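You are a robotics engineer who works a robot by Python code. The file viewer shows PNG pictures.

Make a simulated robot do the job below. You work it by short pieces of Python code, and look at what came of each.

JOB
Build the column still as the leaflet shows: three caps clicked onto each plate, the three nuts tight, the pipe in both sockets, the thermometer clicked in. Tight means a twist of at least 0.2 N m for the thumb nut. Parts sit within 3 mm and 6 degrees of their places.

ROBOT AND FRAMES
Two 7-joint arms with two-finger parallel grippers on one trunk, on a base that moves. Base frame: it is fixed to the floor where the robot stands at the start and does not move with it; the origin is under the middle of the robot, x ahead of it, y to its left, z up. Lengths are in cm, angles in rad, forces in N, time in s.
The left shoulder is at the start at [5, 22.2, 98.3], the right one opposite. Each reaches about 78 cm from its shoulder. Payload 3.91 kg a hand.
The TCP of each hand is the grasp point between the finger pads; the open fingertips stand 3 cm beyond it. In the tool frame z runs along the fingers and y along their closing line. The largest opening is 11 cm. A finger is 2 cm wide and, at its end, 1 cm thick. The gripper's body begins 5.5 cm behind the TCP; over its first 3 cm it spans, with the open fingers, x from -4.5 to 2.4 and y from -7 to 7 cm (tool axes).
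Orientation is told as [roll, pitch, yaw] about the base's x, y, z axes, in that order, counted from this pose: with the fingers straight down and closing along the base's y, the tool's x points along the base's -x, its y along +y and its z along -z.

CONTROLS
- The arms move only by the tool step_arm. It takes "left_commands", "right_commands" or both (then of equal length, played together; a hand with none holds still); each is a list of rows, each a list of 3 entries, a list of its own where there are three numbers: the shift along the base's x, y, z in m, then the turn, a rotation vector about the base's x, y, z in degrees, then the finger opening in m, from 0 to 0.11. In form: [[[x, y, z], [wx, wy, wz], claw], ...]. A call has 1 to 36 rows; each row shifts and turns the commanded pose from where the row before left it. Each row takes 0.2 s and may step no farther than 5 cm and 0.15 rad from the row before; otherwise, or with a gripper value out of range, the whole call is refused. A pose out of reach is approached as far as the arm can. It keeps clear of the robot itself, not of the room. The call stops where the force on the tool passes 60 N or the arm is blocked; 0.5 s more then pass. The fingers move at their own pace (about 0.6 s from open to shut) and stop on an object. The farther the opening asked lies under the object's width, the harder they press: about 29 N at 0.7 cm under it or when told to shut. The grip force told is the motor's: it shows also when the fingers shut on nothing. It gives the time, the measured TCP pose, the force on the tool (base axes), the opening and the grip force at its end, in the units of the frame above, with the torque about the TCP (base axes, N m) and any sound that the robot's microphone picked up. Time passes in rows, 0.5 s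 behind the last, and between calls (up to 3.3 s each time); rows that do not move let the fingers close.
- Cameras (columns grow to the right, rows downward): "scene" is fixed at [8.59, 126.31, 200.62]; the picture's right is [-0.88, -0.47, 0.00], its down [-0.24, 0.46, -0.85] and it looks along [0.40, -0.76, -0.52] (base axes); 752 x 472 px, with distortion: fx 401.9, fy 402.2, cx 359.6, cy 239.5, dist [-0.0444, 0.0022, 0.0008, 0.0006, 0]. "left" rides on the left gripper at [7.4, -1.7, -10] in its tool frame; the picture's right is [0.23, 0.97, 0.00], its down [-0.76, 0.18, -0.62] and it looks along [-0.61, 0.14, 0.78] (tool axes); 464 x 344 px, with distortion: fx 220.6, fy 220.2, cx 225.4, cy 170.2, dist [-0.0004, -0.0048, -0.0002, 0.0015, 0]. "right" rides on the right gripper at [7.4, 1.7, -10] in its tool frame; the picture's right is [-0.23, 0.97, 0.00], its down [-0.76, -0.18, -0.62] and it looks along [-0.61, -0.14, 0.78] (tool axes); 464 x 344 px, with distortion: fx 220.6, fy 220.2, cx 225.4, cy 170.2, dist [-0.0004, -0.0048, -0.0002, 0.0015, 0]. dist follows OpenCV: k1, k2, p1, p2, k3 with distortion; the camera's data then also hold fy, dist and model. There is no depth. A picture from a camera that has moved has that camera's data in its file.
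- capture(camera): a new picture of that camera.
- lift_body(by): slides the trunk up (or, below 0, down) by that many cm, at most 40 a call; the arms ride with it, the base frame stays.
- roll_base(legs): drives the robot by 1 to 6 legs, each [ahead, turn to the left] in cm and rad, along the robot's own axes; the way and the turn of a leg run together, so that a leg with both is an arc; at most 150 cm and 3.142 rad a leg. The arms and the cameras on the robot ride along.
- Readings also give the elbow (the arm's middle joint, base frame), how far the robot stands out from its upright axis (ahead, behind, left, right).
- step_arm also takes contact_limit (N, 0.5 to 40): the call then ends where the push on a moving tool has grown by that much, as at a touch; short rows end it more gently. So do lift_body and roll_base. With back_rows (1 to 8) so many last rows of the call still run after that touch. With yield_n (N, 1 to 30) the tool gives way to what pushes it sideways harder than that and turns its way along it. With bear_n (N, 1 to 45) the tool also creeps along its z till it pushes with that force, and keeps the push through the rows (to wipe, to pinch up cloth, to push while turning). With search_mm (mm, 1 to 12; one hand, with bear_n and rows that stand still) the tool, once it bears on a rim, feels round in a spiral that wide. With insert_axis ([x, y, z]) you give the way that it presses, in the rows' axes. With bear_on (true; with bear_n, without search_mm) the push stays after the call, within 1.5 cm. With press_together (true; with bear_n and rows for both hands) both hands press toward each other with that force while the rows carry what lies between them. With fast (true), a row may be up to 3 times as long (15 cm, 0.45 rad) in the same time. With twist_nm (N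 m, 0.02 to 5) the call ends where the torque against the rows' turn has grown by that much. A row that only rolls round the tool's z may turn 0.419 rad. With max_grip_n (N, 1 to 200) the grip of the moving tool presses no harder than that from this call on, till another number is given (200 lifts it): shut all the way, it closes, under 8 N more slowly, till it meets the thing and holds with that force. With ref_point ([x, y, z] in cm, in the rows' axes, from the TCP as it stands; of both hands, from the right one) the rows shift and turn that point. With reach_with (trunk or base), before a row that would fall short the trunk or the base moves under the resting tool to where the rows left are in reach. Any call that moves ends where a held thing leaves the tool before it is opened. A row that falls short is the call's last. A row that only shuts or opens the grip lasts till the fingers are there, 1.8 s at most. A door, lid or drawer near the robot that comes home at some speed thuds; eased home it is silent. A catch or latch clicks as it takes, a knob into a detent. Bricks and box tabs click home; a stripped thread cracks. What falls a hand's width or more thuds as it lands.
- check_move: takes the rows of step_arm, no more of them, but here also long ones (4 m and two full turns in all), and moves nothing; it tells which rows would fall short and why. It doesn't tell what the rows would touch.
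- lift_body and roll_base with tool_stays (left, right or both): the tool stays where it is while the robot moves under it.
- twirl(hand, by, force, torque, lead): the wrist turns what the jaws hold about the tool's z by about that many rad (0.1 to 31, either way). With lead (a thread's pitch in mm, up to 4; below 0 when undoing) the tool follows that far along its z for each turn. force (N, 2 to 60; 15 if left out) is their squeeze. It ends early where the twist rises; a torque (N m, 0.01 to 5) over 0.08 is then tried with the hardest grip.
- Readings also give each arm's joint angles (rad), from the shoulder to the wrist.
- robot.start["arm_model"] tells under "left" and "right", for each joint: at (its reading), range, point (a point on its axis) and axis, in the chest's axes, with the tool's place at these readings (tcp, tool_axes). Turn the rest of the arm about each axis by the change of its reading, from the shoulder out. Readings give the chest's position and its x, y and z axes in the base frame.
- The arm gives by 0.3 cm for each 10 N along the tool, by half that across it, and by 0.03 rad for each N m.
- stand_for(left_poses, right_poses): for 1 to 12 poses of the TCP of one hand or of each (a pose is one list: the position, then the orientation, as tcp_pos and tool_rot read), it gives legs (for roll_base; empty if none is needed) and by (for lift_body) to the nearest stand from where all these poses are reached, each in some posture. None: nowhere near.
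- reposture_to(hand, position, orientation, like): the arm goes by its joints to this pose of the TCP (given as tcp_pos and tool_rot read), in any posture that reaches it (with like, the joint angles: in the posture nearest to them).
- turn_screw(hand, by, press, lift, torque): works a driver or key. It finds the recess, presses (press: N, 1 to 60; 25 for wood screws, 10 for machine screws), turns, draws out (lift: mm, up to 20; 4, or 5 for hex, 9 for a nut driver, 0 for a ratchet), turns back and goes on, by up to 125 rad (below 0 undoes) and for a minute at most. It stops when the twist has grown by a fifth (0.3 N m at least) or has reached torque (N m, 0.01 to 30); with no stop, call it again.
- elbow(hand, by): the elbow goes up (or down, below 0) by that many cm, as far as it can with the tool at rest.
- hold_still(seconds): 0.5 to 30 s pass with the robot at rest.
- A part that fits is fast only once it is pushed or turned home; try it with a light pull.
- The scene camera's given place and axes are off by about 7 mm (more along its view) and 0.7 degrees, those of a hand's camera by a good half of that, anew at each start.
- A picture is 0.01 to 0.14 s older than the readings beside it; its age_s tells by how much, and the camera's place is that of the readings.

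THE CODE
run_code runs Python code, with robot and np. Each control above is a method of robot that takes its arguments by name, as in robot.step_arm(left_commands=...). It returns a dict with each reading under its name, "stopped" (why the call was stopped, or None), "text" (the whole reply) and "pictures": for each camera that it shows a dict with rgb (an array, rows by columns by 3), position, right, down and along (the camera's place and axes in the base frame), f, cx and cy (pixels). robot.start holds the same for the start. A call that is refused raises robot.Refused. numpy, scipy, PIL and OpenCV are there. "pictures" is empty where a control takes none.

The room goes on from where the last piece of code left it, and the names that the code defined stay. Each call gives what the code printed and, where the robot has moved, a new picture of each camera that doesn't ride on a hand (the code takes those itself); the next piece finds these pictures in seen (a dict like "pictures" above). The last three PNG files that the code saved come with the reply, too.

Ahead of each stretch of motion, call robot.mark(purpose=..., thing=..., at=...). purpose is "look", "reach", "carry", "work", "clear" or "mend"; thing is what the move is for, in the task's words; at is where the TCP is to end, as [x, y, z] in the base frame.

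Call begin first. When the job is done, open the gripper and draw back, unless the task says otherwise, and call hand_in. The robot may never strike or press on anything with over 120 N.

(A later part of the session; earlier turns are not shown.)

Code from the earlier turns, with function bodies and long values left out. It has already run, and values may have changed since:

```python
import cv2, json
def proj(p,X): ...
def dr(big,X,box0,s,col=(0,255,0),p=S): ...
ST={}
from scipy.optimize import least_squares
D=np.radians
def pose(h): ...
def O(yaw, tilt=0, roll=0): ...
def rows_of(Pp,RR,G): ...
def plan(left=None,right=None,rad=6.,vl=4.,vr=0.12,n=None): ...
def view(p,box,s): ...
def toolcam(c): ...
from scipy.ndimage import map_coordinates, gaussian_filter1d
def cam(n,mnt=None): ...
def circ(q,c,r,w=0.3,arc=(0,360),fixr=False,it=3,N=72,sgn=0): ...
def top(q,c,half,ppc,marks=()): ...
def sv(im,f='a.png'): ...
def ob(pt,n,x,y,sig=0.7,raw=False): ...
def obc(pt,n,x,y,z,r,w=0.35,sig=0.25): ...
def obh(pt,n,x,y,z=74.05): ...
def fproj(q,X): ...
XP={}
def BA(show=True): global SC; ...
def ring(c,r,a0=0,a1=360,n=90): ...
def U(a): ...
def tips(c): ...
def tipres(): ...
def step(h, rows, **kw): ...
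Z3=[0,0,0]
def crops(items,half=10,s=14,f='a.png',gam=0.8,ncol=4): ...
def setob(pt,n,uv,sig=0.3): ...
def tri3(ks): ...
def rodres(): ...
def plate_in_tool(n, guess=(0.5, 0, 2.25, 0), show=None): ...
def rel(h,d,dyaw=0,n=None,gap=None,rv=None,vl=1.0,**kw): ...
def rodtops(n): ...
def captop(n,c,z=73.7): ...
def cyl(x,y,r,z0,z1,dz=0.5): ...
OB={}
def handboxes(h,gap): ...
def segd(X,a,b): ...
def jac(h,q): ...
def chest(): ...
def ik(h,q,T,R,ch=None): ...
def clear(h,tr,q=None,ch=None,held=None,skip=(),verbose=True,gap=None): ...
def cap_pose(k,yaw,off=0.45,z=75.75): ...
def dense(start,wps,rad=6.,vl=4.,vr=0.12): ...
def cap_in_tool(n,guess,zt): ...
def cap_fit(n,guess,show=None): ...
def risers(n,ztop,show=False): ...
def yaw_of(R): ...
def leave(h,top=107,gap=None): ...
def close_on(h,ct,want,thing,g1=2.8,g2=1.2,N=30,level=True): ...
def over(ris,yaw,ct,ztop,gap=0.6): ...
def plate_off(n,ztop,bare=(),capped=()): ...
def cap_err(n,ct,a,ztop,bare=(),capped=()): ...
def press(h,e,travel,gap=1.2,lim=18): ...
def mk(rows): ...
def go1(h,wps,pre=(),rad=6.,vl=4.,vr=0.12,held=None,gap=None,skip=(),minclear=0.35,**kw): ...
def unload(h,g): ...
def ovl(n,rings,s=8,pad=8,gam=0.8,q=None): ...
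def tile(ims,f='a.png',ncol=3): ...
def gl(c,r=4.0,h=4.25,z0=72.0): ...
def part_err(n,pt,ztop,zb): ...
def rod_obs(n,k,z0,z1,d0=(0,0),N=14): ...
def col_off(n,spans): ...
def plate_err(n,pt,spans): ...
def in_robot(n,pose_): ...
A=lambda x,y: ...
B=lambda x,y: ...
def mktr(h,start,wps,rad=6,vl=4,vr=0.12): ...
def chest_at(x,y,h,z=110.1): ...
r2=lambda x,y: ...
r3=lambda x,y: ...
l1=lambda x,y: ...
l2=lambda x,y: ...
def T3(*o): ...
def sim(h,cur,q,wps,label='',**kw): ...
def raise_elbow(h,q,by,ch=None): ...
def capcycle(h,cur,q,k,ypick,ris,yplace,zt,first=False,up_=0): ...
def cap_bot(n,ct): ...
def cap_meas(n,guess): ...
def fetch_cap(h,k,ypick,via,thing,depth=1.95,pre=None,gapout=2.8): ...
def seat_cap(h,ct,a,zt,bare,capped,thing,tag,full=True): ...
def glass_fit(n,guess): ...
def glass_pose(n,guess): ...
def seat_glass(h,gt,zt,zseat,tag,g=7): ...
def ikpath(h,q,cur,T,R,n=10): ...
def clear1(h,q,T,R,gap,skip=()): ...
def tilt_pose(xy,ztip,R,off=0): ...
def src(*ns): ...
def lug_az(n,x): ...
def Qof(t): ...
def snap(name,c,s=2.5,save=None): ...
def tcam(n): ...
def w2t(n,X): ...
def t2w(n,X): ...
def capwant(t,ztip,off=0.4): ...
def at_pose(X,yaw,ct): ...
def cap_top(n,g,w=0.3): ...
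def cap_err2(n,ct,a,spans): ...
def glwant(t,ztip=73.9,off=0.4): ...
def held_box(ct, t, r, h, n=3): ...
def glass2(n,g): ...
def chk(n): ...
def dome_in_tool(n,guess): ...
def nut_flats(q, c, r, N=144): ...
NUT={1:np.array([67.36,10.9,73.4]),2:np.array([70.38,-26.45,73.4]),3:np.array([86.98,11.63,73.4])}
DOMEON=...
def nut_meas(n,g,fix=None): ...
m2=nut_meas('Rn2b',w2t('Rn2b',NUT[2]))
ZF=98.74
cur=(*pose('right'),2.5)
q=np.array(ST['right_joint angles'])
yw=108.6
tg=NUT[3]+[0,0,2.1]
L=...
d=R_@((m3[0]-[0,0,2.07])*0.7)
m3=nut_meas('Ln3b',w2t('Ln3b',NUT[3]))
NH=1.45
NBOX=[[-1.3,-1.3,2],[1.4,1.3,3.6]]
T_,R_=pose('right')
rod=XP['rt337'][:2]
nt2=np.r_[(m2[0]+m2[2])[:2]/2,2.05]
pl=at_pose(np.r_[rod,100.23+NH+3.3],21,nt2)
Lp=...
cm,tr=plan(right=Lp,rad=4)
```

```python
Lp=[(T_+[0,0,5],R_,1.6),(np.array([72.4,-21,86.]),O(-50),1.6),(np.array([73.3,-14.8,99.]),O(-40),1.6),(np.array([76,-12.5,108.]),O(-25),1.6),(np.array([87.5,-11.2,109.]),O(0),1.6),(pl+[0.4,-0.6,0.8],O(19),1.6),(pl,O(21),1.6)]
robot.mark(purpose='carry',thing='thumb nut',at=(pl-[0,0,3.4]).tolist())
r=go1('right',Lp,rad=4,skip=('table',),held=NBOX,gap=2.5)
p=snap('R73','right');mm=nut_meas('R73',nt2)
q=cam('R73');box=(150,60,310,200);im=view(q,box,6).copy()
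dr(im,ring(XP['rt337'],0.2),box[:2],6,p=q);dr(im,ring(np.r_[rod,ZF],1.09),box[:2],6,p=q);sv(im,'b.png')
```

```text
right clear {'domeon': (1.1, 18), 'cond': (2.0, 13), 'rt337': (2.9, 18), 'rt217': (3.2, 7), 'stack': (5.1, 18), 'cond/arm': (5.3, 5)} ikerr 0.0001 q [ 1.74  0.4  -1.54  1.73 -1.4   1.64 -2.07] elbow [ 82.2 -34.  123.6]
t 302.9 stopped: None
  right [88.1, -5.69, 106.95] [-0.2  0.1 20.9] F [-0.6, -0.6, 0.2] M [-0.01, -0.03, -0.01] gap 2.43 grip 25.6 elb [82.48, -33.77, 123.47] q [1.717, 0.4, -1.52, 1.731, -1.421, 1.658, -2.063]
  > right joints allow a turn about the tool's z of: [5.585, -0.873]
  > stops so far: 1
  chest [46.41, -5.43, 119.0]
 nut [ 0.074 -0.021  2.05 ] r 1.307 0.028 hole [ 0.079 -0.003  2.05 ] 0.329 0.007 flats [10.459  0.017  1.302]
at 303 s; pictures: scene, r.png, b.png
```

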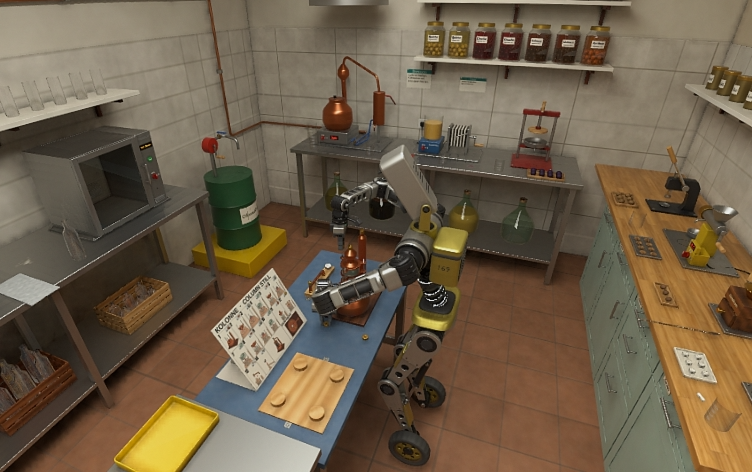

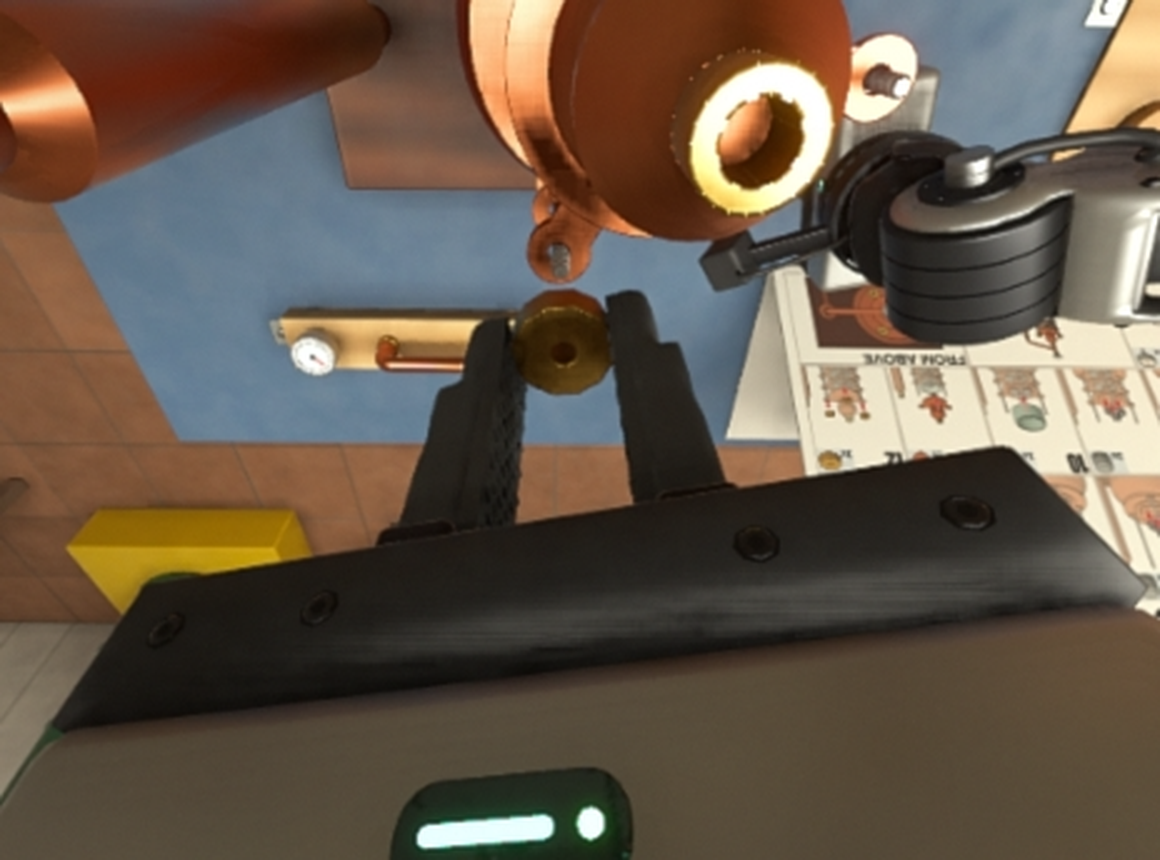

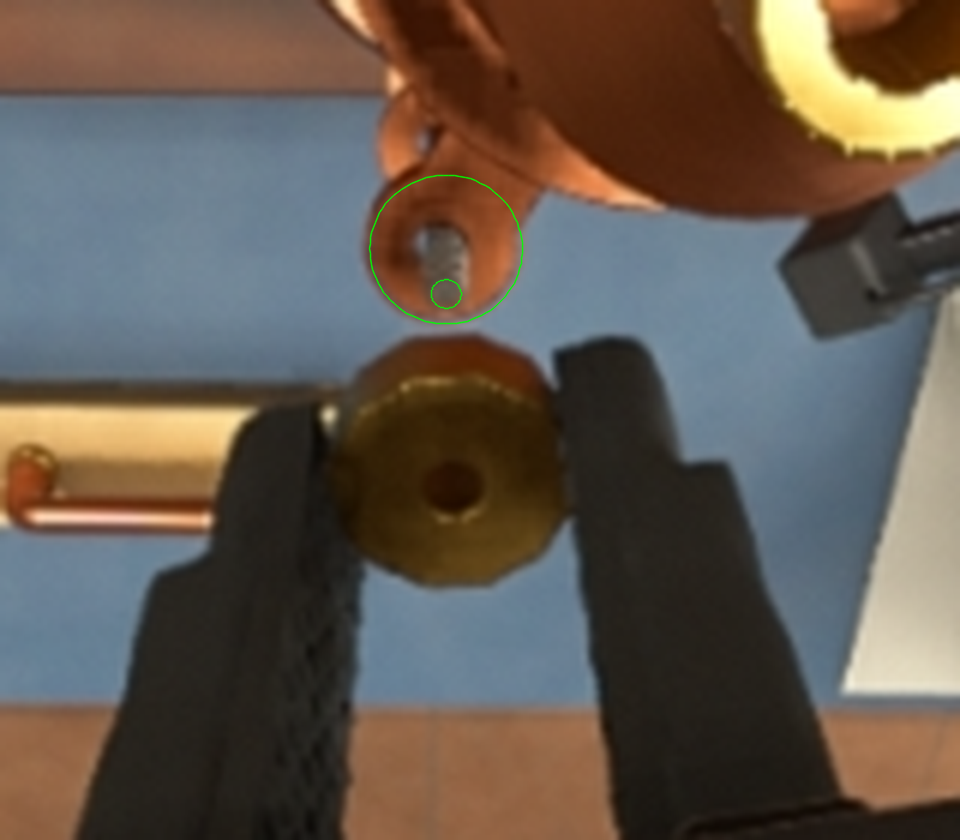

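```python
def poly_pts(x,Rr,H,arcs):
    # x: cx,cy,cz,phase(flat normal deg); arcs: list of (dz,a0,a1)
    P=[];Nn=[]
    for dz,a0,a1 in arcs:
        for k in range(-14,14):
            a=x[3]+30*k
            for s in(-0.22,-0.11,0,0.11,0.22):
                az=a+np.degrees(s/Rr)
                if a0<=az<=a1:
                    n=np.array([np.cos(D(a)),np.sin(D(a)),0]);P.append((k,s,dz*1.0));
    return P
def poly_xyz(x,Rr,H,P):
    k,s,dz=np.array(P).T;a=D(x[3]+30*k);n=np.c_[np.cos(a),np.sin(a),0*a];t=np.c_[-np.sin(a),np.cos(a),0*a]
    return np.array(x[:3])+n*Rr+t*s[:,None]+np.outer(dz*H,[0,0,1]),n,t
def nut_fit(n,x0,arcs,Rr=1.27,H=1.45,free=(0,1,3),show=False):
    q=tcam(n);img=q['rgb'].astype(float);v=np.r_[x0,Rr,H].astype(float);P=poly_pts(v,Rr,H,arcs);free=list(free)
    for w in(0.2,0.12,0.1):
        X,nn,tt=poly_xyz(v,v[4],v[5],P);u0=proj(q,X);tn=proj(q,X+tt*0.05)-u0;nr=np.c_[tn[:,1],-tn[:,0]];nr/=np.linalg.norm(nr,axis=1)[:,None]
        ss=np.linspace(-1,1,41)*w*16;uv=u0[:,None]+nr[:,None]*ss[None,:,None]
        I=np.stack([map_coordinates(img[...,j],[uv[...,1],uv[...,0]],order=3,mode='nearest') for j in range(3)],-1)
        g=np.linalg.norm(gaussian_filter1d(I,2,axis=1,order=1,mode='nearest'),axis=2);j=g.argmax(1);ok=(j>2)&(j<38);E=u0+nr*ss[j][:,None]
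        def f(y):
            z=v.copy();z[free]=y;return ((proj(q,poly_xyz(z,z[4],z[5],P)[0])-E)*nr).sum(1)[ok]
        s=least_squares(f,v[free],loss='cauchy',f_scale=0.25);v[free]=s.x
    print(' nutfit',n,v.round(3),'rms',np.median(np.abs(s.fun)).round(2),ok.sum(),len(ok));return v
v=nut_fit('Rn2a',[0.03,0.04,2.22,29.4],[(0,-150,-55),(0,55,210),(1,-45,50)],free=(0,1,3,4,5))
v=nut_fit('Ln3a',[-0.07,0.075,2.08,0.4],[(0,-180,180),(1,-55,40)],free=(0,1,3,4,5))
for n in('Rn2b','R73'):
    v=nut_fit(n,[0.12,0,2.05,10.5],[(0,120,240),(1,-40,45)],free=(0,1,3))
    v=nut_fit(n,[0.12,0,2.05,10.5],[(0,120,240),(0,-50,50),(1,-40,45)],free=(0,1,2,3))
```

```text
nutfit Rn2a [1.1000e-02 3.8000e-02 2.2200e+00 2.9436e+01 1.2620e+00 1.0520e+00] rms 0.09 58 58
 nutfit Ln3a [-0.075  0.074  2.08   0.232  1.268  1.748] rms 0.14 76 76
 nutfit Rn2b [ 0.127 -0.02   2.05  10.558  1.27   1.45 ] rms 0.14 33 34
 nutfit Rn2b [ 1.2600e-01 -5.0000e-03  2.0460e+00  1.1437e+01  1.2700e+00  1.4500e+00] rms 0.19 50 51
 nutfit R73 [ 0.034 -0.014  2.05  12.018  1.27   1.45 ] rms 0.22 34 34
 nutfit R73 [-0.063 -0.031  2.2   10.903  1.27   1.45 ] rms 0.15 51 51
at 303 s; pictures: none, as the robot has not moved
```

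```python
def nut_ovl(n,v,s=14,box=None,gam=0.55):
    q=tcam(n);c=proj(q,[v[:3]])[0];box=box or (int(c[0]-27),int(c[1]-31),int(c[0]+27),int(c[1]+23));b=view(q,box,s);b=(255*(b/255.)**gam).astype(np.uint8).copy()
    a=D(v[3]+15+30*np.arange(13))
    for dz,col in((0,(0,255,0)),(v[5],(255,0,0))):
        X=v[:3]+np.c_[np.cos(a),np.sin(a),0*a]*v[4]/np.cos(D(15))+[0,0,dz]
        for u in (proj(q,X)+0.5-box[:2])*s: cv2.circle(b,(int(u[0]),int(u[1])),2,col,-1)
    cv2.putText(b,n,(5,20),0,0.7,(255,255,0),2);return b
tile([nut_ovl('Rn2a',np.array([0.011,0.038,2.22,29.4,1.265,1.45]),s=11),nut_ovl('Rn2b',np.array([0.127,-0.01,2.05,11,1.265,1.45]),s=11),nut_ovl('R73',np.array([0.127,-0.01,2.05,11,1.265,1.45]),s=11),
      nut_ovl('Ln3a',np.array([-0.075,0.074,2.08,0.2,1.265,1.45]),s=11),nut_ovl('Ln3b',np.array([0,-0.02,2.165,10,1.265,1.45]),s=11)],'c.png',ncol=3)
```

```text
at 303 s; pictures: c.png
```

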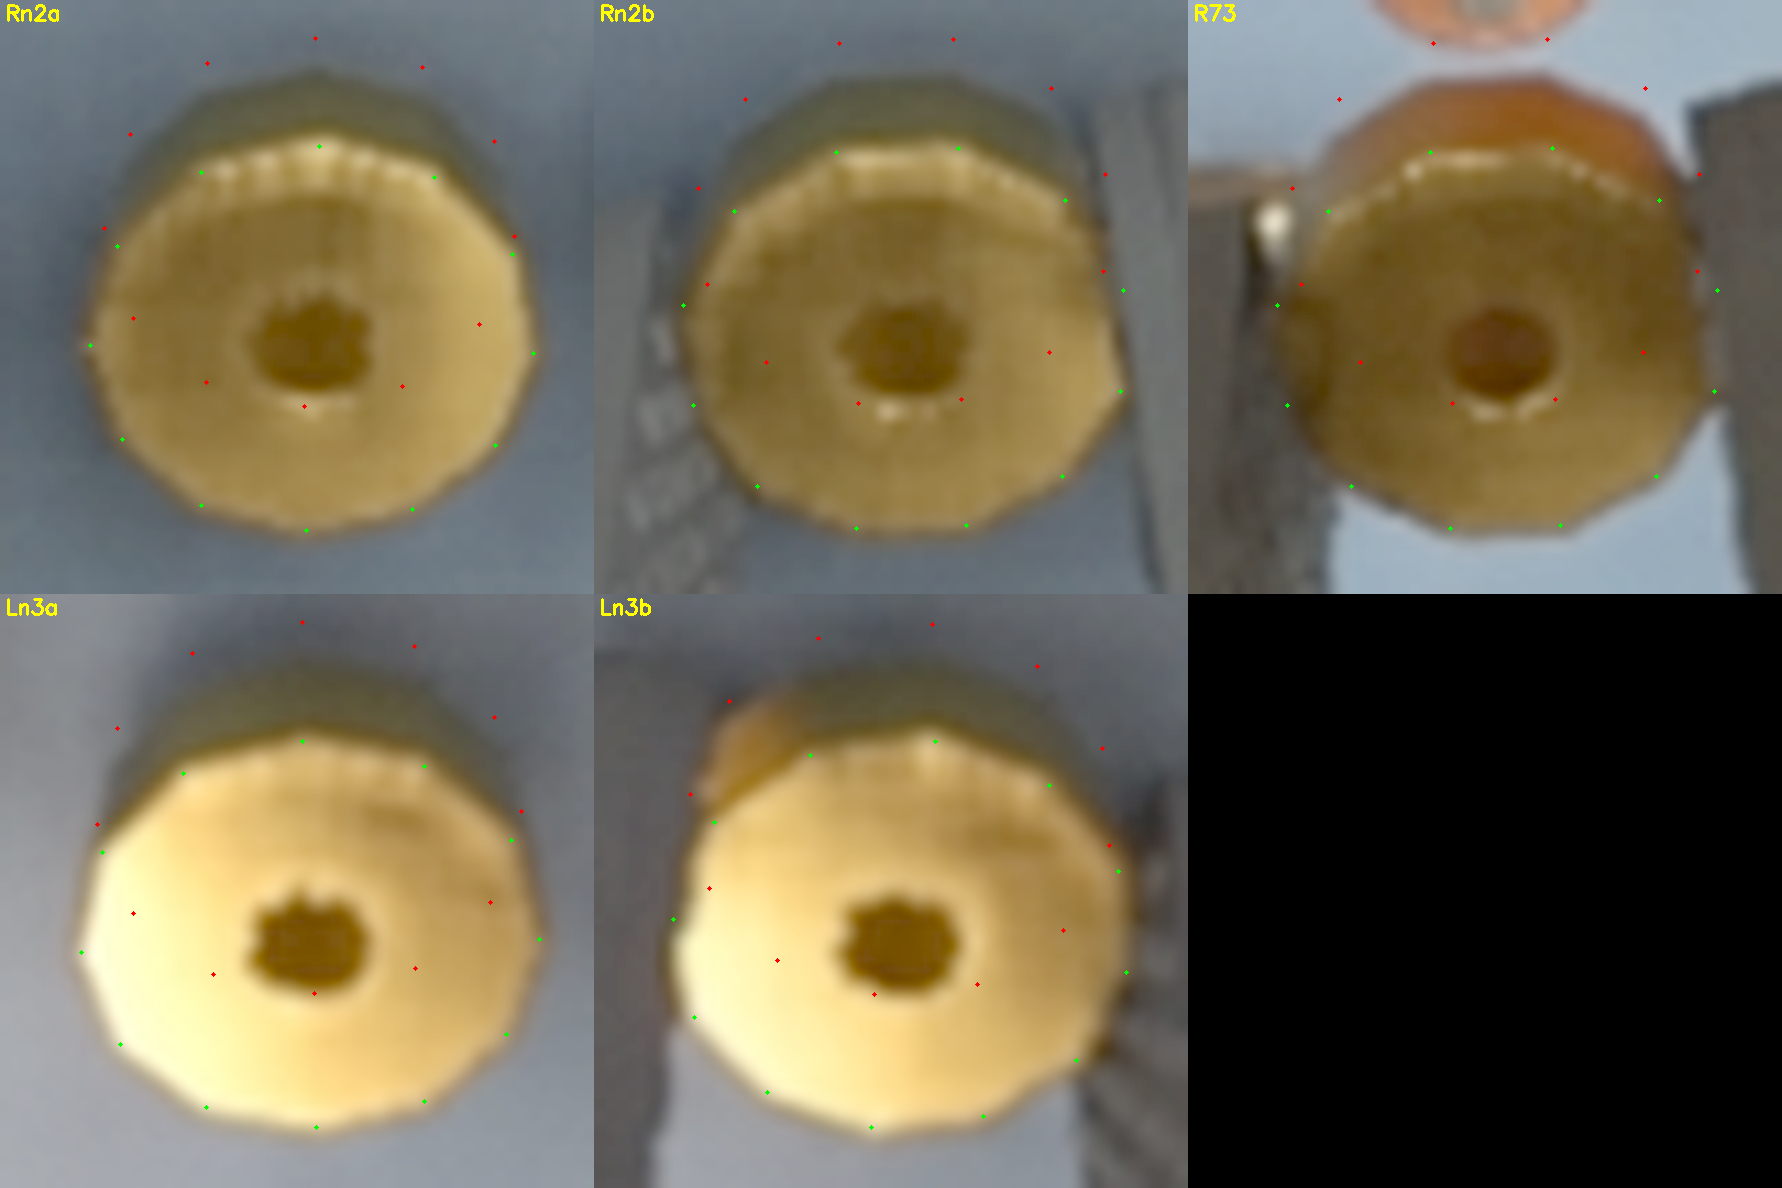

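```python
NK=1.05
nt2=nut_fit('R73',[0.1,0,2.05,11],[(0,120,240),(1,-40,45)],Rr=1.265,H=NK,free=(0,1,3))[:3]
v=nut_fit('Rn2b',[0.1,0,2.05,11],[(0,120,240),(1,-40,45)],Rr=1.265,H=NK,free=(0,1,3))
def tipfit(n,k,z=None):
    q=cam(n);c=XP[k].copy();f=circ(q,c,0.22,0.18);f=circ(q,f[0],f[1],0.1);return (f[0]-c)[:2],round(f[1],3),round(f[2],3)
def lugfit(n,k,arc):
    q=cam(n);c=np.r_[XP[k][:2],ZF];f=circ(q,c,1.09,0.22,arc=arc,fixr=True);return (f[0]-c)[:2],round(f[2],3)
print('tip337',tipfit('R73','rt337'),'tip97',tipfit('R73','rt97'))
print('lug337',lugfit('R73','rt337',(-160,110)),'lug97',lugfit('R73','rt97',(-10,170)))
print('rod line',rod_obs('R73','rt337',99.0,99.9))
q=cam('R73');f=circ(q,[82.2,-3.5,107.92],0.63,0.2);fo=circ(q,f[0],1.05,0.15);print('socket',f[0],f[1],fo[0],fo[1])
print('nut world',t2w('R73',nt2),t2w('R73',nt2+[0,0,1.45]),rod)
```

```text
nutfit R73 [ 4.8000e-02 -7.0000e-03  2.0500e+00  1.0461e+01  1.2650e+00  1.0500e+00] rms 0.26 34 34
 nutfit Rn2b [ 0.108 -0.025  2.05   8.826  1.265  1.05 ] rms 0.09 34 34
tip337 (array([0.0158432, 0.0190634]), np.float64(0.213), 0.011) tip97 (array([-0.00115548, -0.0007322 ]), np.float64(0.21), 0.009)
lug337 (array([ 0.00218074, -0.06536243]), 0.011) lug97 (array([-0.01571008, -0.03818551]), 0.011)
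rod line (array([-0.13649612,  0.99064061]), np.float64(-0.06999999999999992), np.float64(0.010000000000000009), 14)
socket [ 82.13227714  -3.52592411 107.92      ] 0.6596260266646509 [ 82.13634554  -3.51428029 107.92      ] 1.0472452840953108
nut world [ 88.02487075  -5.70460131 104.94967243] [ 88.02537479  -5.70937628 103.49968038] [87.8137596  -5.81983356]
at 303 s; pictures: none, as the robot has not moved
```

```python
nt2=np.array([0.08,-0.015,2.05])
def nut_err(n,nt,k,refs,bias=(0,0)):
    ds=[tipfit(n,r_) for r_ in refs];d=np.mean([x[0] for x in ds],0)+bias;w=t2w(n,nt+[0,0,NH]);e=XP[k][:2]+d-w[:2];print(' refs',ds,'err',e.round(3),'height',round(w[2]-100.23,2));return e,w[2]-100.23
e,hh=nut_err('R73',nt2,'rt337',['rt337'])
rel('right',[e[0]*0.75,e[1]*0.75,-(hh-0.5)],vl=0.8)
p=snap('R74','right');e,hh=nut_err('R74',nt2,'rt337',['rt97'],bias=(0.015,0.015));print('lug337',lugfit('R74','rt337',(-170,-110)))
```

```text
refs [(array([0.0158432, 0.0190634]), np.float64(0.213), 0.011)] err [-0.169 -0.073] height 3.27
t 304.2 stopped: None
  right [87.9, -5.77, 104.3] [-0.2  0.1 20.9] F [-0.8, -0.4, -0.7] M [0.0, 0.02, -0.01] gap 2.43 grip 25.4 elb [82.57, -34.25, 121.72] q [1.669, 0.408, -1.552, 1.758, -1.473, 1.613, -2.051]
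  > right joints allow a turn about the tool's z of: [5.061, -0.873]
  > stops so far: 1
  chest [46.41, -5.43, 119.0]
 refs [(array([-0.0477922 ,  0.03216626]), np.float64(0.206), 0.006)] err [-0.035  0.075] height 0.53
lug337 (array([-0.24531424, -0.05552558]), 0.006)
at 304 s; pictures: scene, r.png
```

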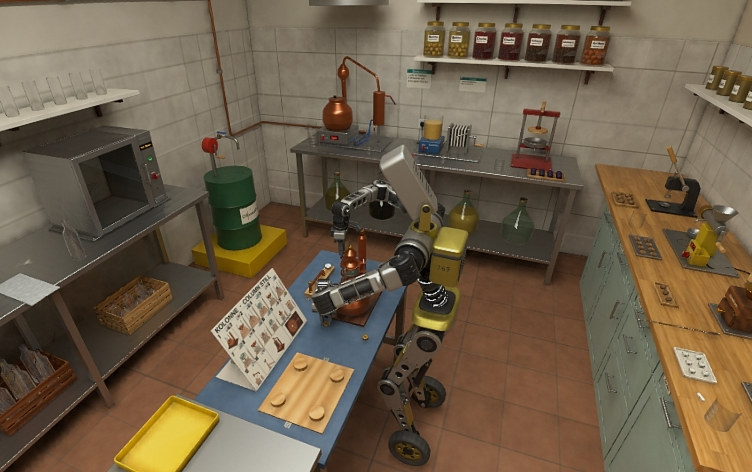

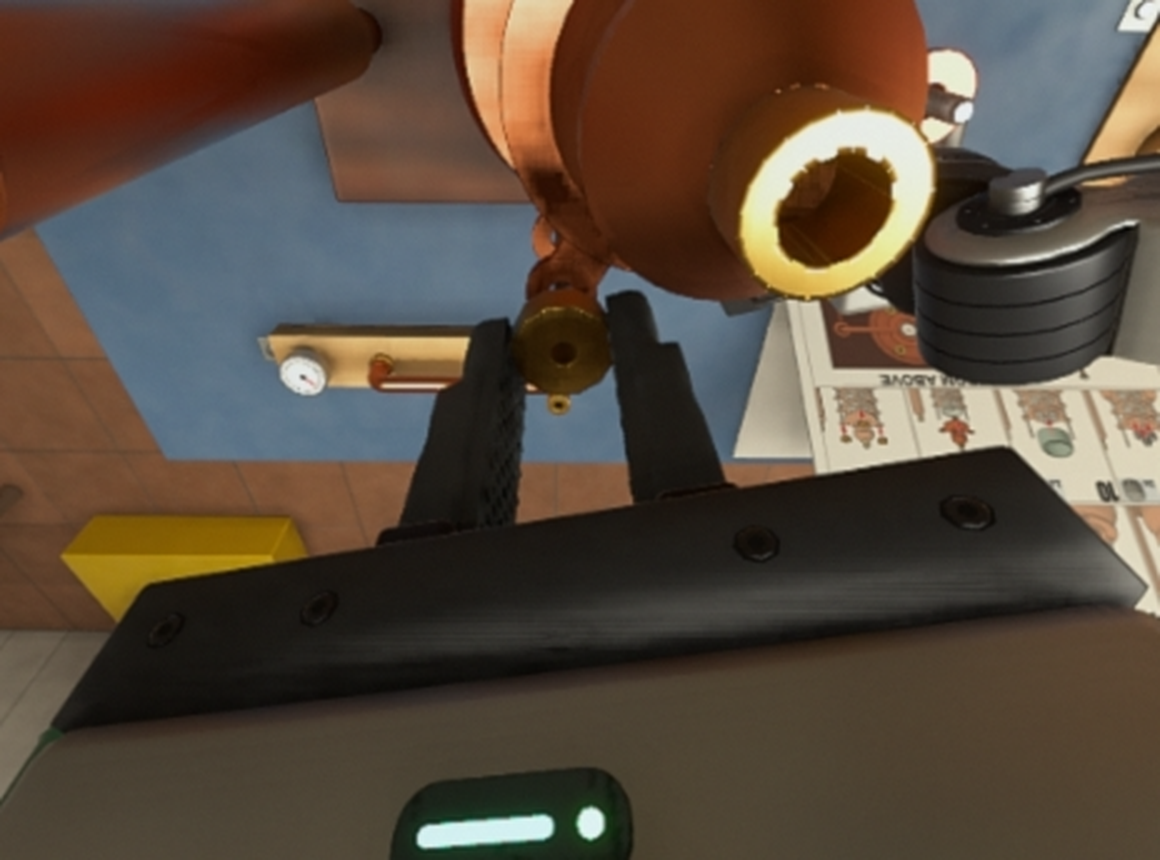

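```python
r=step('right',[([e[0]*0.8,e[1]*0.7,-0.15],Z3,1.6)]+[([0,0,-0.12],Z3,1.6)]*12,contact_limit=4)
p=snap('R75','right');e,hh=nut_err('R75',nt2,'rt337',['rt97'],bias=(0.015,0.015));v=nut_fit('R75',[0.1,0,2.05,11],[(0,120,240),(1,-40,45)],Rr=1.265,H=NK,free=(0,1,3))
```

```text
t 307.1 stopped: None
  right [87.83, -5.87, 102.7] [-0.2  0.1 20.9] F [1.0, 0.2, -0.9] M [-0.01, -0.08, -0.01] gap 2.44 grip 25.6 elb [82.68, -34.33, 120.97] q [1.642, 0.41, -1.569, 1.765, -1.503, 1.588, -2.049]
  > right joints allow a turn about the tool's z of: [5.061, -0.873]
  > stops so far: 1
  chest [46.43, -5.44, 119.0]
 refs [(array([-0.05003061, -0.01227154]), np.float64(0.21), 0.006)] err [-0.041  0.049] height -1.04
 nutfit R75 [ 0.043 -0.015  2.05   8.627  1.265  1.05 ] rms 0.57 32 34
at 307 s; pictures: scene, r.png
```

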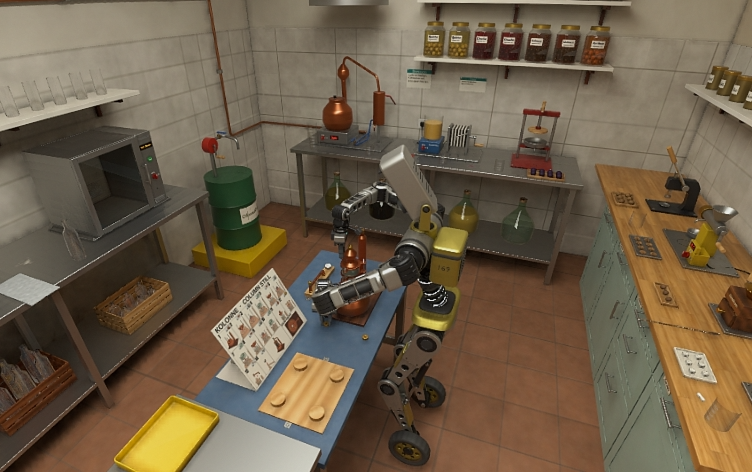

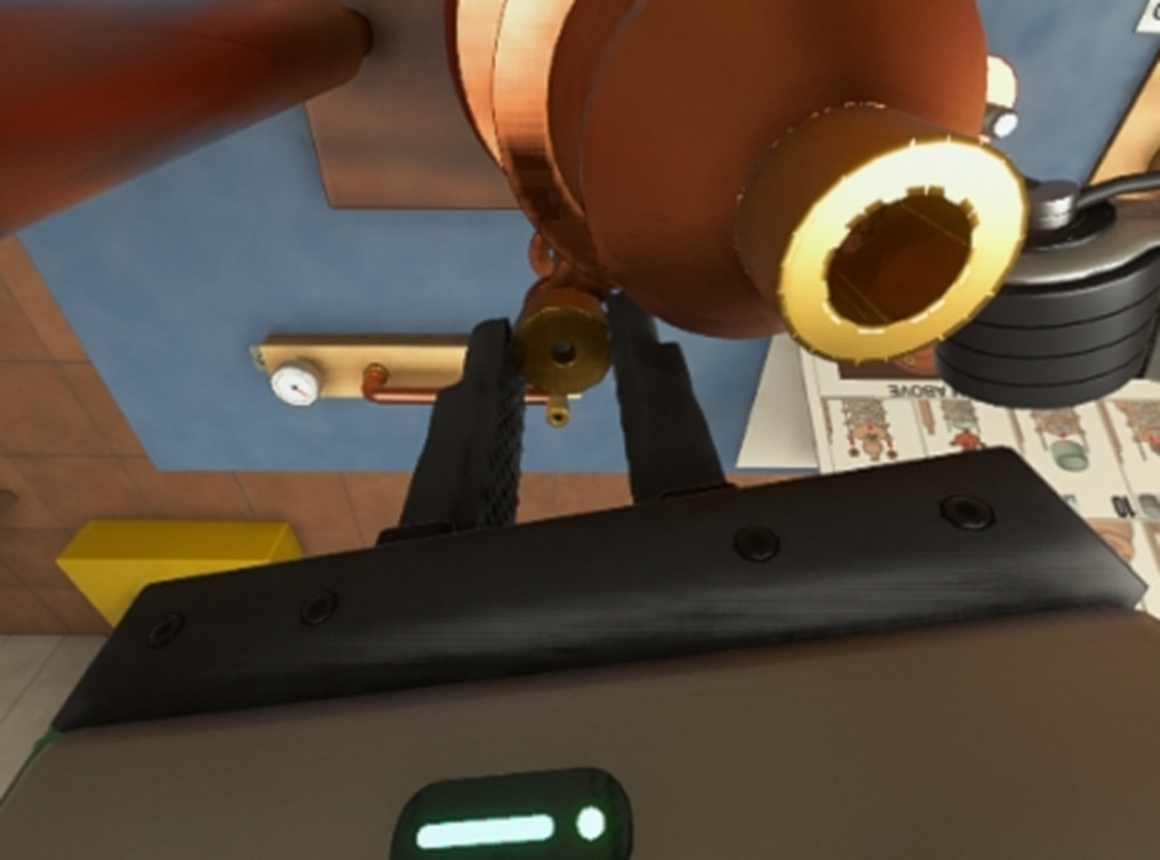

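```python
r=step('right',[([0,0,-0.08],Z3,1.6)]*10,contact_limit=4)
p=snap('R76','right',save=False);e,hh=nut_err('R76',nt2,'rt337',['rt97'],bias=(0.015,0.015))
sv(nut_ovl('R76',np.r_[nt2,10.5,1.265,NK],s=12),'a.png')
```

```text
t 308.3 stopped: stopped in row 4 (right hand): the force on the tool changed by as much as was asked; the commanded pose now lies on the row's line, as far along as the tool got
  right [87.83, -5.87, 102.7] [-0.2 -0.1 20.8] F [0.7, 0.3, 0.3] M [0.03, -0.03, -0.04] gap 2.43 grip 24.5 elb [82.68, -34.33, 120.97] q [1.642, 0.41, -1.569, 1.763, -1.503, 1.588, -2.049]
  > right joints allow a turn about the tool's z of: [5.061, -0.873]
  > stops so far: 1
  > stopped in row 4 (right hand): the force on the tool changed by as much as was asked; the commanded pose now lies on the row's line, as far along as the tool got
  chest [46.41, -5.43, 119.0]
 refs [(array([-0.03024097, -0.00067893]), np.float64(0.209), 0.005)] err [-0.031  0.059] height -1.04
at 308 s; pictures: scene, a.png
```

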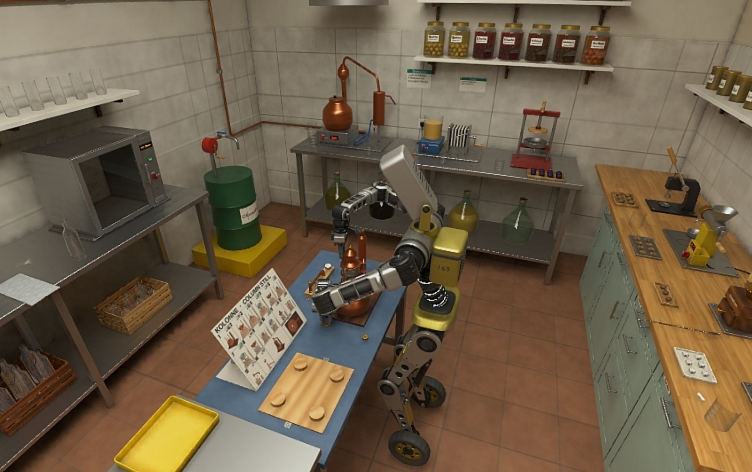

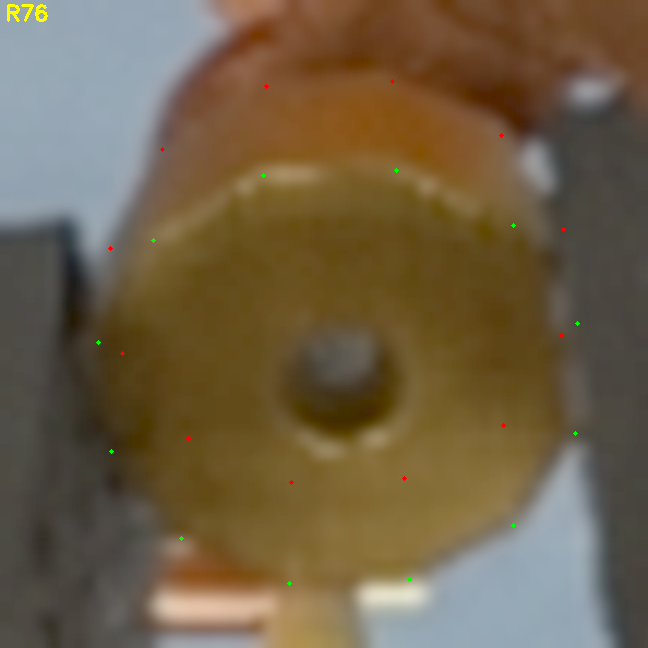

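```python
q=np.array(ST['right_joint angles']);T_,R_=pose('right')
for y in(22,21,0,-45,-66,-69):
    print(y,[c for c in clear1('right',q,np.r_[rod,102.2],O(y),3.3,skip=('table','rt337'))[:2]],[c for c in clear1('right',q,np.r_[rod,102.2],O(y),2.5,skip=('table','rt337'))[:1]])
ref=(R_@np.array([0.11,-0.01,0])).tolist()
robot.mark(purpose='work',thing='thumb nut',at=[float(rod[0]),float(rod[1]),102.25])
ax=R_[:,2]
r=step('right',[(Z3,ax*a,1.6) for a in[5]+[8.3]*9+[5.5,2.8]],ref_point=ref,bear_n=4,twist_nm=0.12)
p=snap('R77','right')
```

```text
22 [('domeon', 0.2), ('stack', 0.9)] [('domeon', 0.3)]
21 [('domeon', 0.2), ('stack', 0.9)] [('domeon', 0.4)]
0 [('domeon', 0.5), ('stack', 1.0)] [('domeon', 0.5)]
-45 [('domeon', 0.5), ('stack', 1.0)] [('domeon', 0.5)]
-66 [('domeon', 0.2), ('stack', 0.9)] [('domeon', 0.3)]
-69 [('domeon', 0.2), ('stack', 0.9)] [('domeon', 0.2)]
t 311.1 stopped: None
  right [87.74, -5.91, 102.6] [  0.1  -0.3 -67.2] F [0.5, 0.2, 3.7] M [0.0, -0.03, 0.05] gap 2.43 grip 25.1 elb [82.5, -34.1, 121.3] q [1.653, 0.414, -1.583, 1.768, -1.496, 1.58, -0.511]
  > right joints allow a turn about the tool's z of: [3.491, -2.443]
  > stops so far: 1
  chest [46.39, -5.44, 119.0]
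at 311 s; pictures: scene, r.png
```

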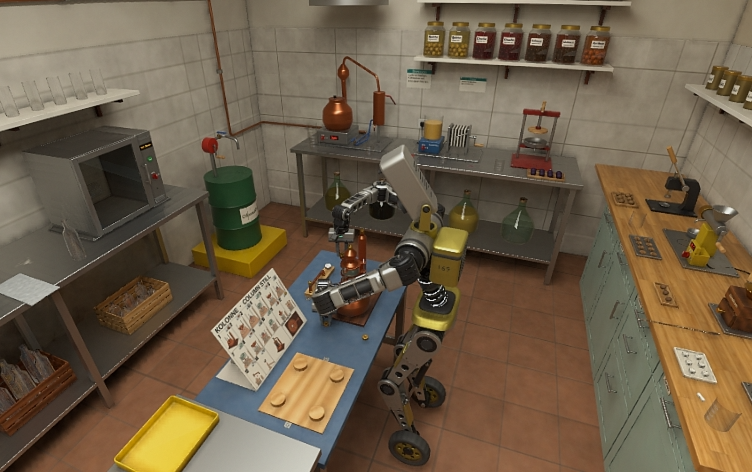

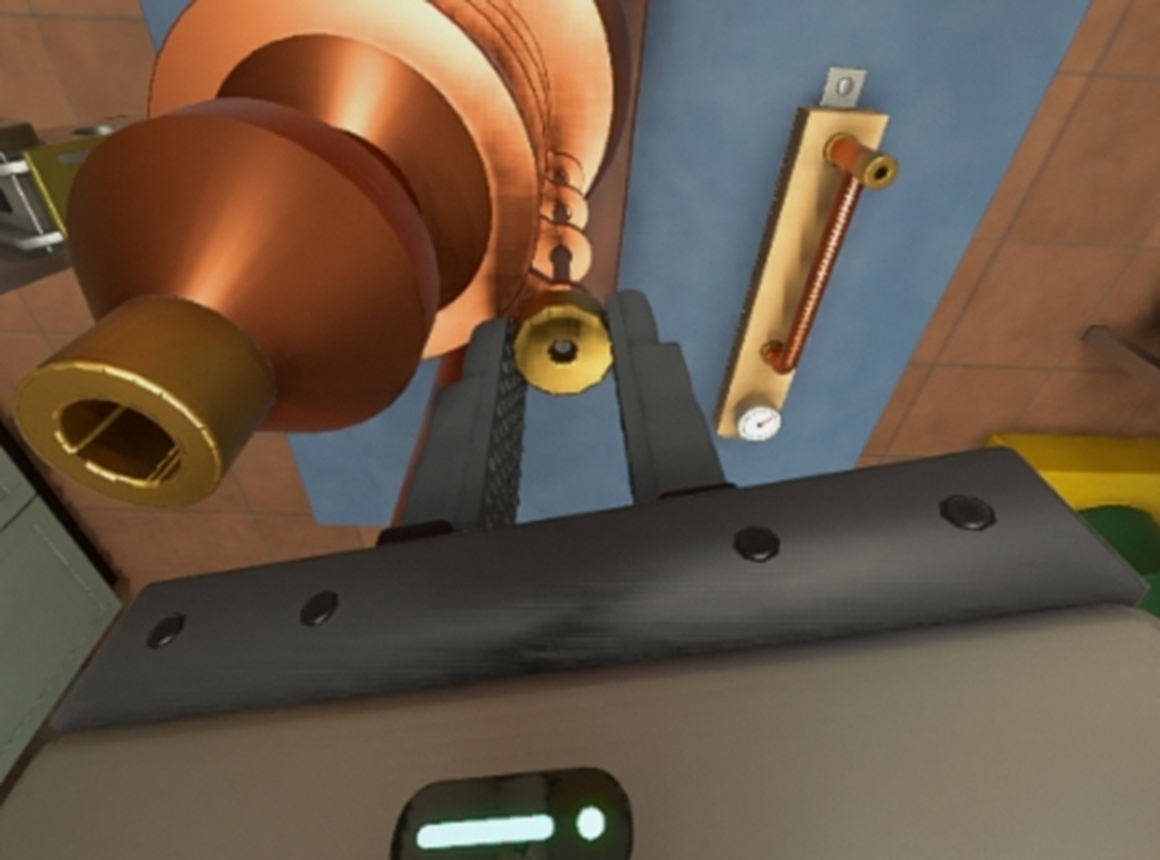

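```python
def nut_state(n,g=(0.05,0,2.05),fit=True):
    q=tcam(n);f=circ(q,g,1.285,0.25,arc=(-50,50),fixr=True) if False else None
    v=nut_fit(n,[g[0],g[1],g[2],11],[(0,125,235),(0,-50,50)],Rr=1.265,H=NK,free=(0,1,3));return v
v=nut_state('R77')
q=np.array(ST['right_joint angles'])
for z in(102.6,102.45,102.3): print(z,[clear1('right',q,np.r_[rod,z],O(y),3.2,skip=('table','rt337'))[0] for y in(22,-68)])
PROF=np.array([13,22.5,23,22.5,9.])
def strokes(h,n,first=None,prof=PROF,go_=3.2,gc=1.6,**kw):
    T_,R_=pose(h);ax=R_[:,2];rows=[]
    for i in range(n):
        rows+=[(Z3,Z3,go_)]
        if i==0 and first is not None: rows+=[(first,-ax*5,go_)]+[(Z3,-ax*a,go_) for a in prof*(prof.sum()-5)/prof.sum()]
        else: rows+=[(Z3,-ax*a,go_) for a in prof]
        rows+=[(Z3,Z3,gc)]+[(Z3,ax*a,gc) for a in prof]
    return step(h,rows,**kw)
T_,R_=pose('right')
r=strokes('right',2,first=R_@np.array([v[0]*0.9,0,0])+[0,0,0.1],prof=PROF*89/90,bear_n=3,twist_nm=0.12)
p=snap('R78','right');v=nut_state('R78')
```

```text
nutfit R77 [ 0.118 -0.008  2.05   7.807  1.265  1.05 ] rms 0.14 36 36
102.6 [('domeon', 0.5), ('domeon', 0.5)]
102.45 [('domeon', 0.4), ('domeon', 0.4)]
102.3 [('domeon', 0.3), ('domeon', 0.3)]
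t 318.4 stopped: None
  right [87.73, -5.85, 102.52] [  0.2  -0.1 -67.3] F [-0.4, -0.9, 2.7] M [-0.03, 0.0, 0.02] gap 2.53 grip 26.3 elb [82.52, -34.04, 119.73] q [1.59, 0.414, -1.513, 1.772, -1.545, 1.63, -0.503]
  > right joints allow a turn about the tool's z of: [3.491, -2.443]
  > stops so far: 1
  chest [46.39, -5.44, 119.0]
 nutfit R78 [-1.000e-02 -4.000e-03  2.050e+00  5.054e+00  1.265e+00  1.050e+00] rms 0.24 36 36
at 318 s; pictures: scene, r.png
```

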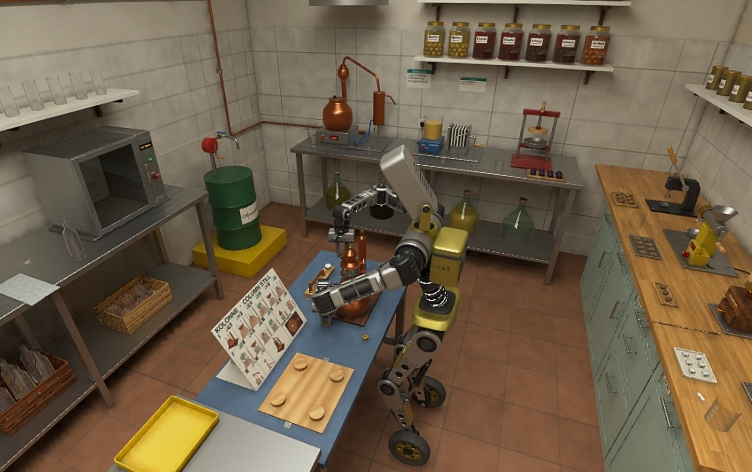

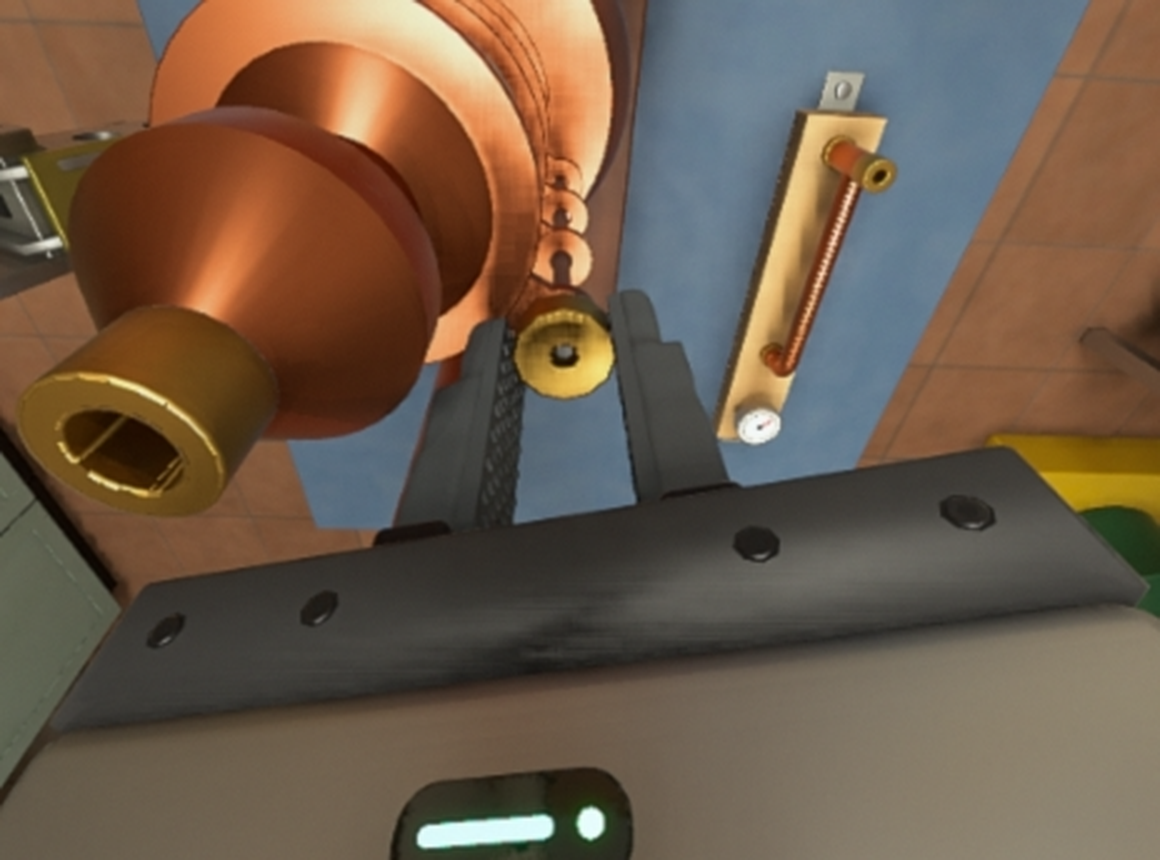

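```python
def hole_view(n,v,s=26,h=10):
    q=tcam(n);c=proj(q,[v[:3]])[0];box=(int(round(c[0]))-h,int(round(c[1]))-h,int(round(c[0]))+h,int(round(c[1]))+h);b=view(q,box,s);b=(255*(b/255.)**0.6).astype(np.uint8).copy()
    dr(b,ring(v[:3],0.35),box[:2],s,p=q)
    for dz,col in((0.4,(255,0,0)),(0.2,(0,255,255))): dr(b,ring(v[:3]+[0,0,dz],0.2),box[:2],s,col=col,p=q)
    cv2.putText(b,n,(5,20),0,0.7,(255,255,0),2);return b
ims=[]
for n in('R76','R77','R78'):
    v=nut_state(n);ims.append(hole_view(n,v))
tile(ims,'a.png')
```

```text
nutfit R76 [ 0.035 -0.022  2.05   8.636  1.265  1.05 ] rms 0.14 35 36
 nutfit R77 [ 0.118 -0.008  2.05   7.807  1.265  1.05 ] rms 0.14 36 36
 nutfit R78 [-1.000e-02 -4.000e-03  2.050e+00  5.054e+00  1.265e+00  1.050e+00] rms 0.24 36 36
at 318 s; pictures: a.png
```

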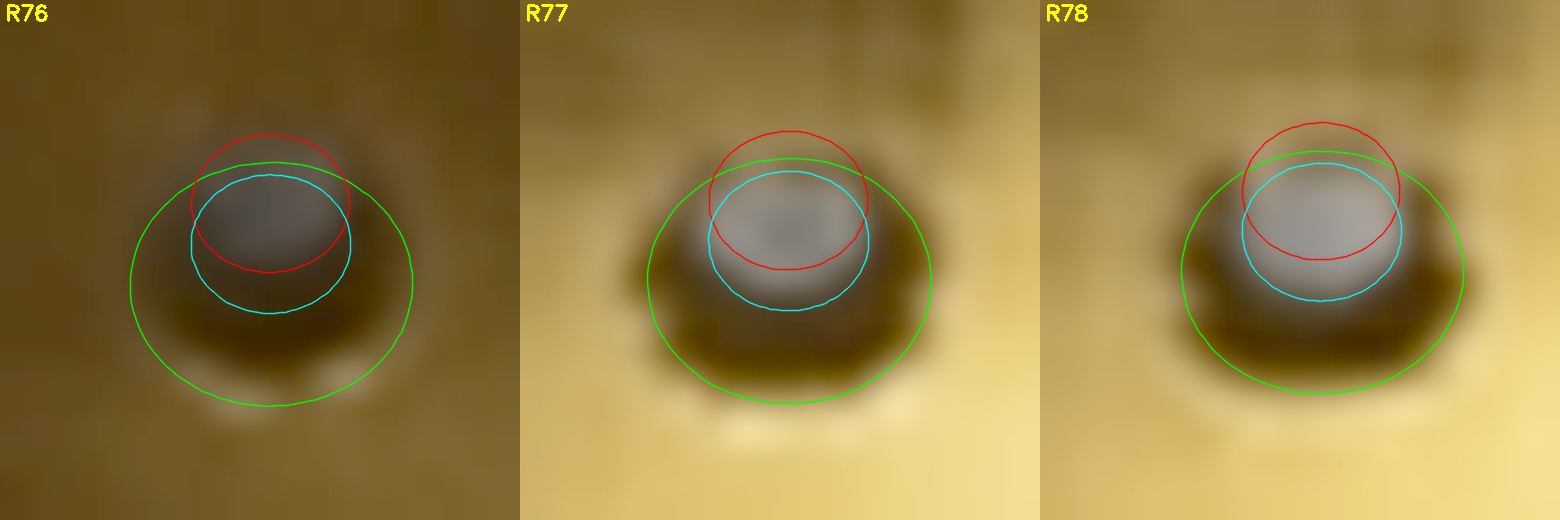

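```python
ims=[]
for i in range(2):
    r=strokes('right',3,prof=PROF*89/90,bear_n=3,twist_nm=0.12)
    n=f'R79{i}';p=snap(n,'right');v=nut_state(n);ims.append(hole_view(n,v))
    if r['stopped']: break
tile(ims,'a.png')
```

```text
t 328.9 stopped: None
  right [87.7, -5.82, 102.51] [  0.3  -0.3 -67.2] F [-1.2, 2.5, 2.6] M [-0.02, 0.04, 0.0] gap 2.55 grip 28.7 elb [82.71, -33.98, 118.14] q [1.531, 0.407, -1.445, 1.772, -1.592, 1.688, -0.506]
  > right joints allow a turn about the tool's z of: [3.491, -2.443]
  > stops so far: 1
  chest [46.38, -5.41, 119.0]
 nutfit R790 [-0.06  -0.017  2.05  10.244  1.265  1.05 ] rms 0.14 36 36
t 339.3 stopped: None
  right [87.76, -5.94, 102.15] [  0.1  -0.2 -67.3] F [0.1, -0.3, 3.0] M [0.01, 0.02, 0.03] gap 2.44 grip 23.2 elb [82.74, -33.91, 117.16] q [1.496, 0.403, -1.41, 1.77, -1.616, 1.714, -0.504]
  > right joints allow a turn about the tool's z of: [3.491, -2.443]
  > stops so far: 1
  chest [46.39, -5.43, 119.0]
 nutfit R791 [-0.114 -0.034  2.05  13.27   1.265  1.05 ] rms 0.23 36 36
at 339 s; pictures: scene, r.png, a.png
```

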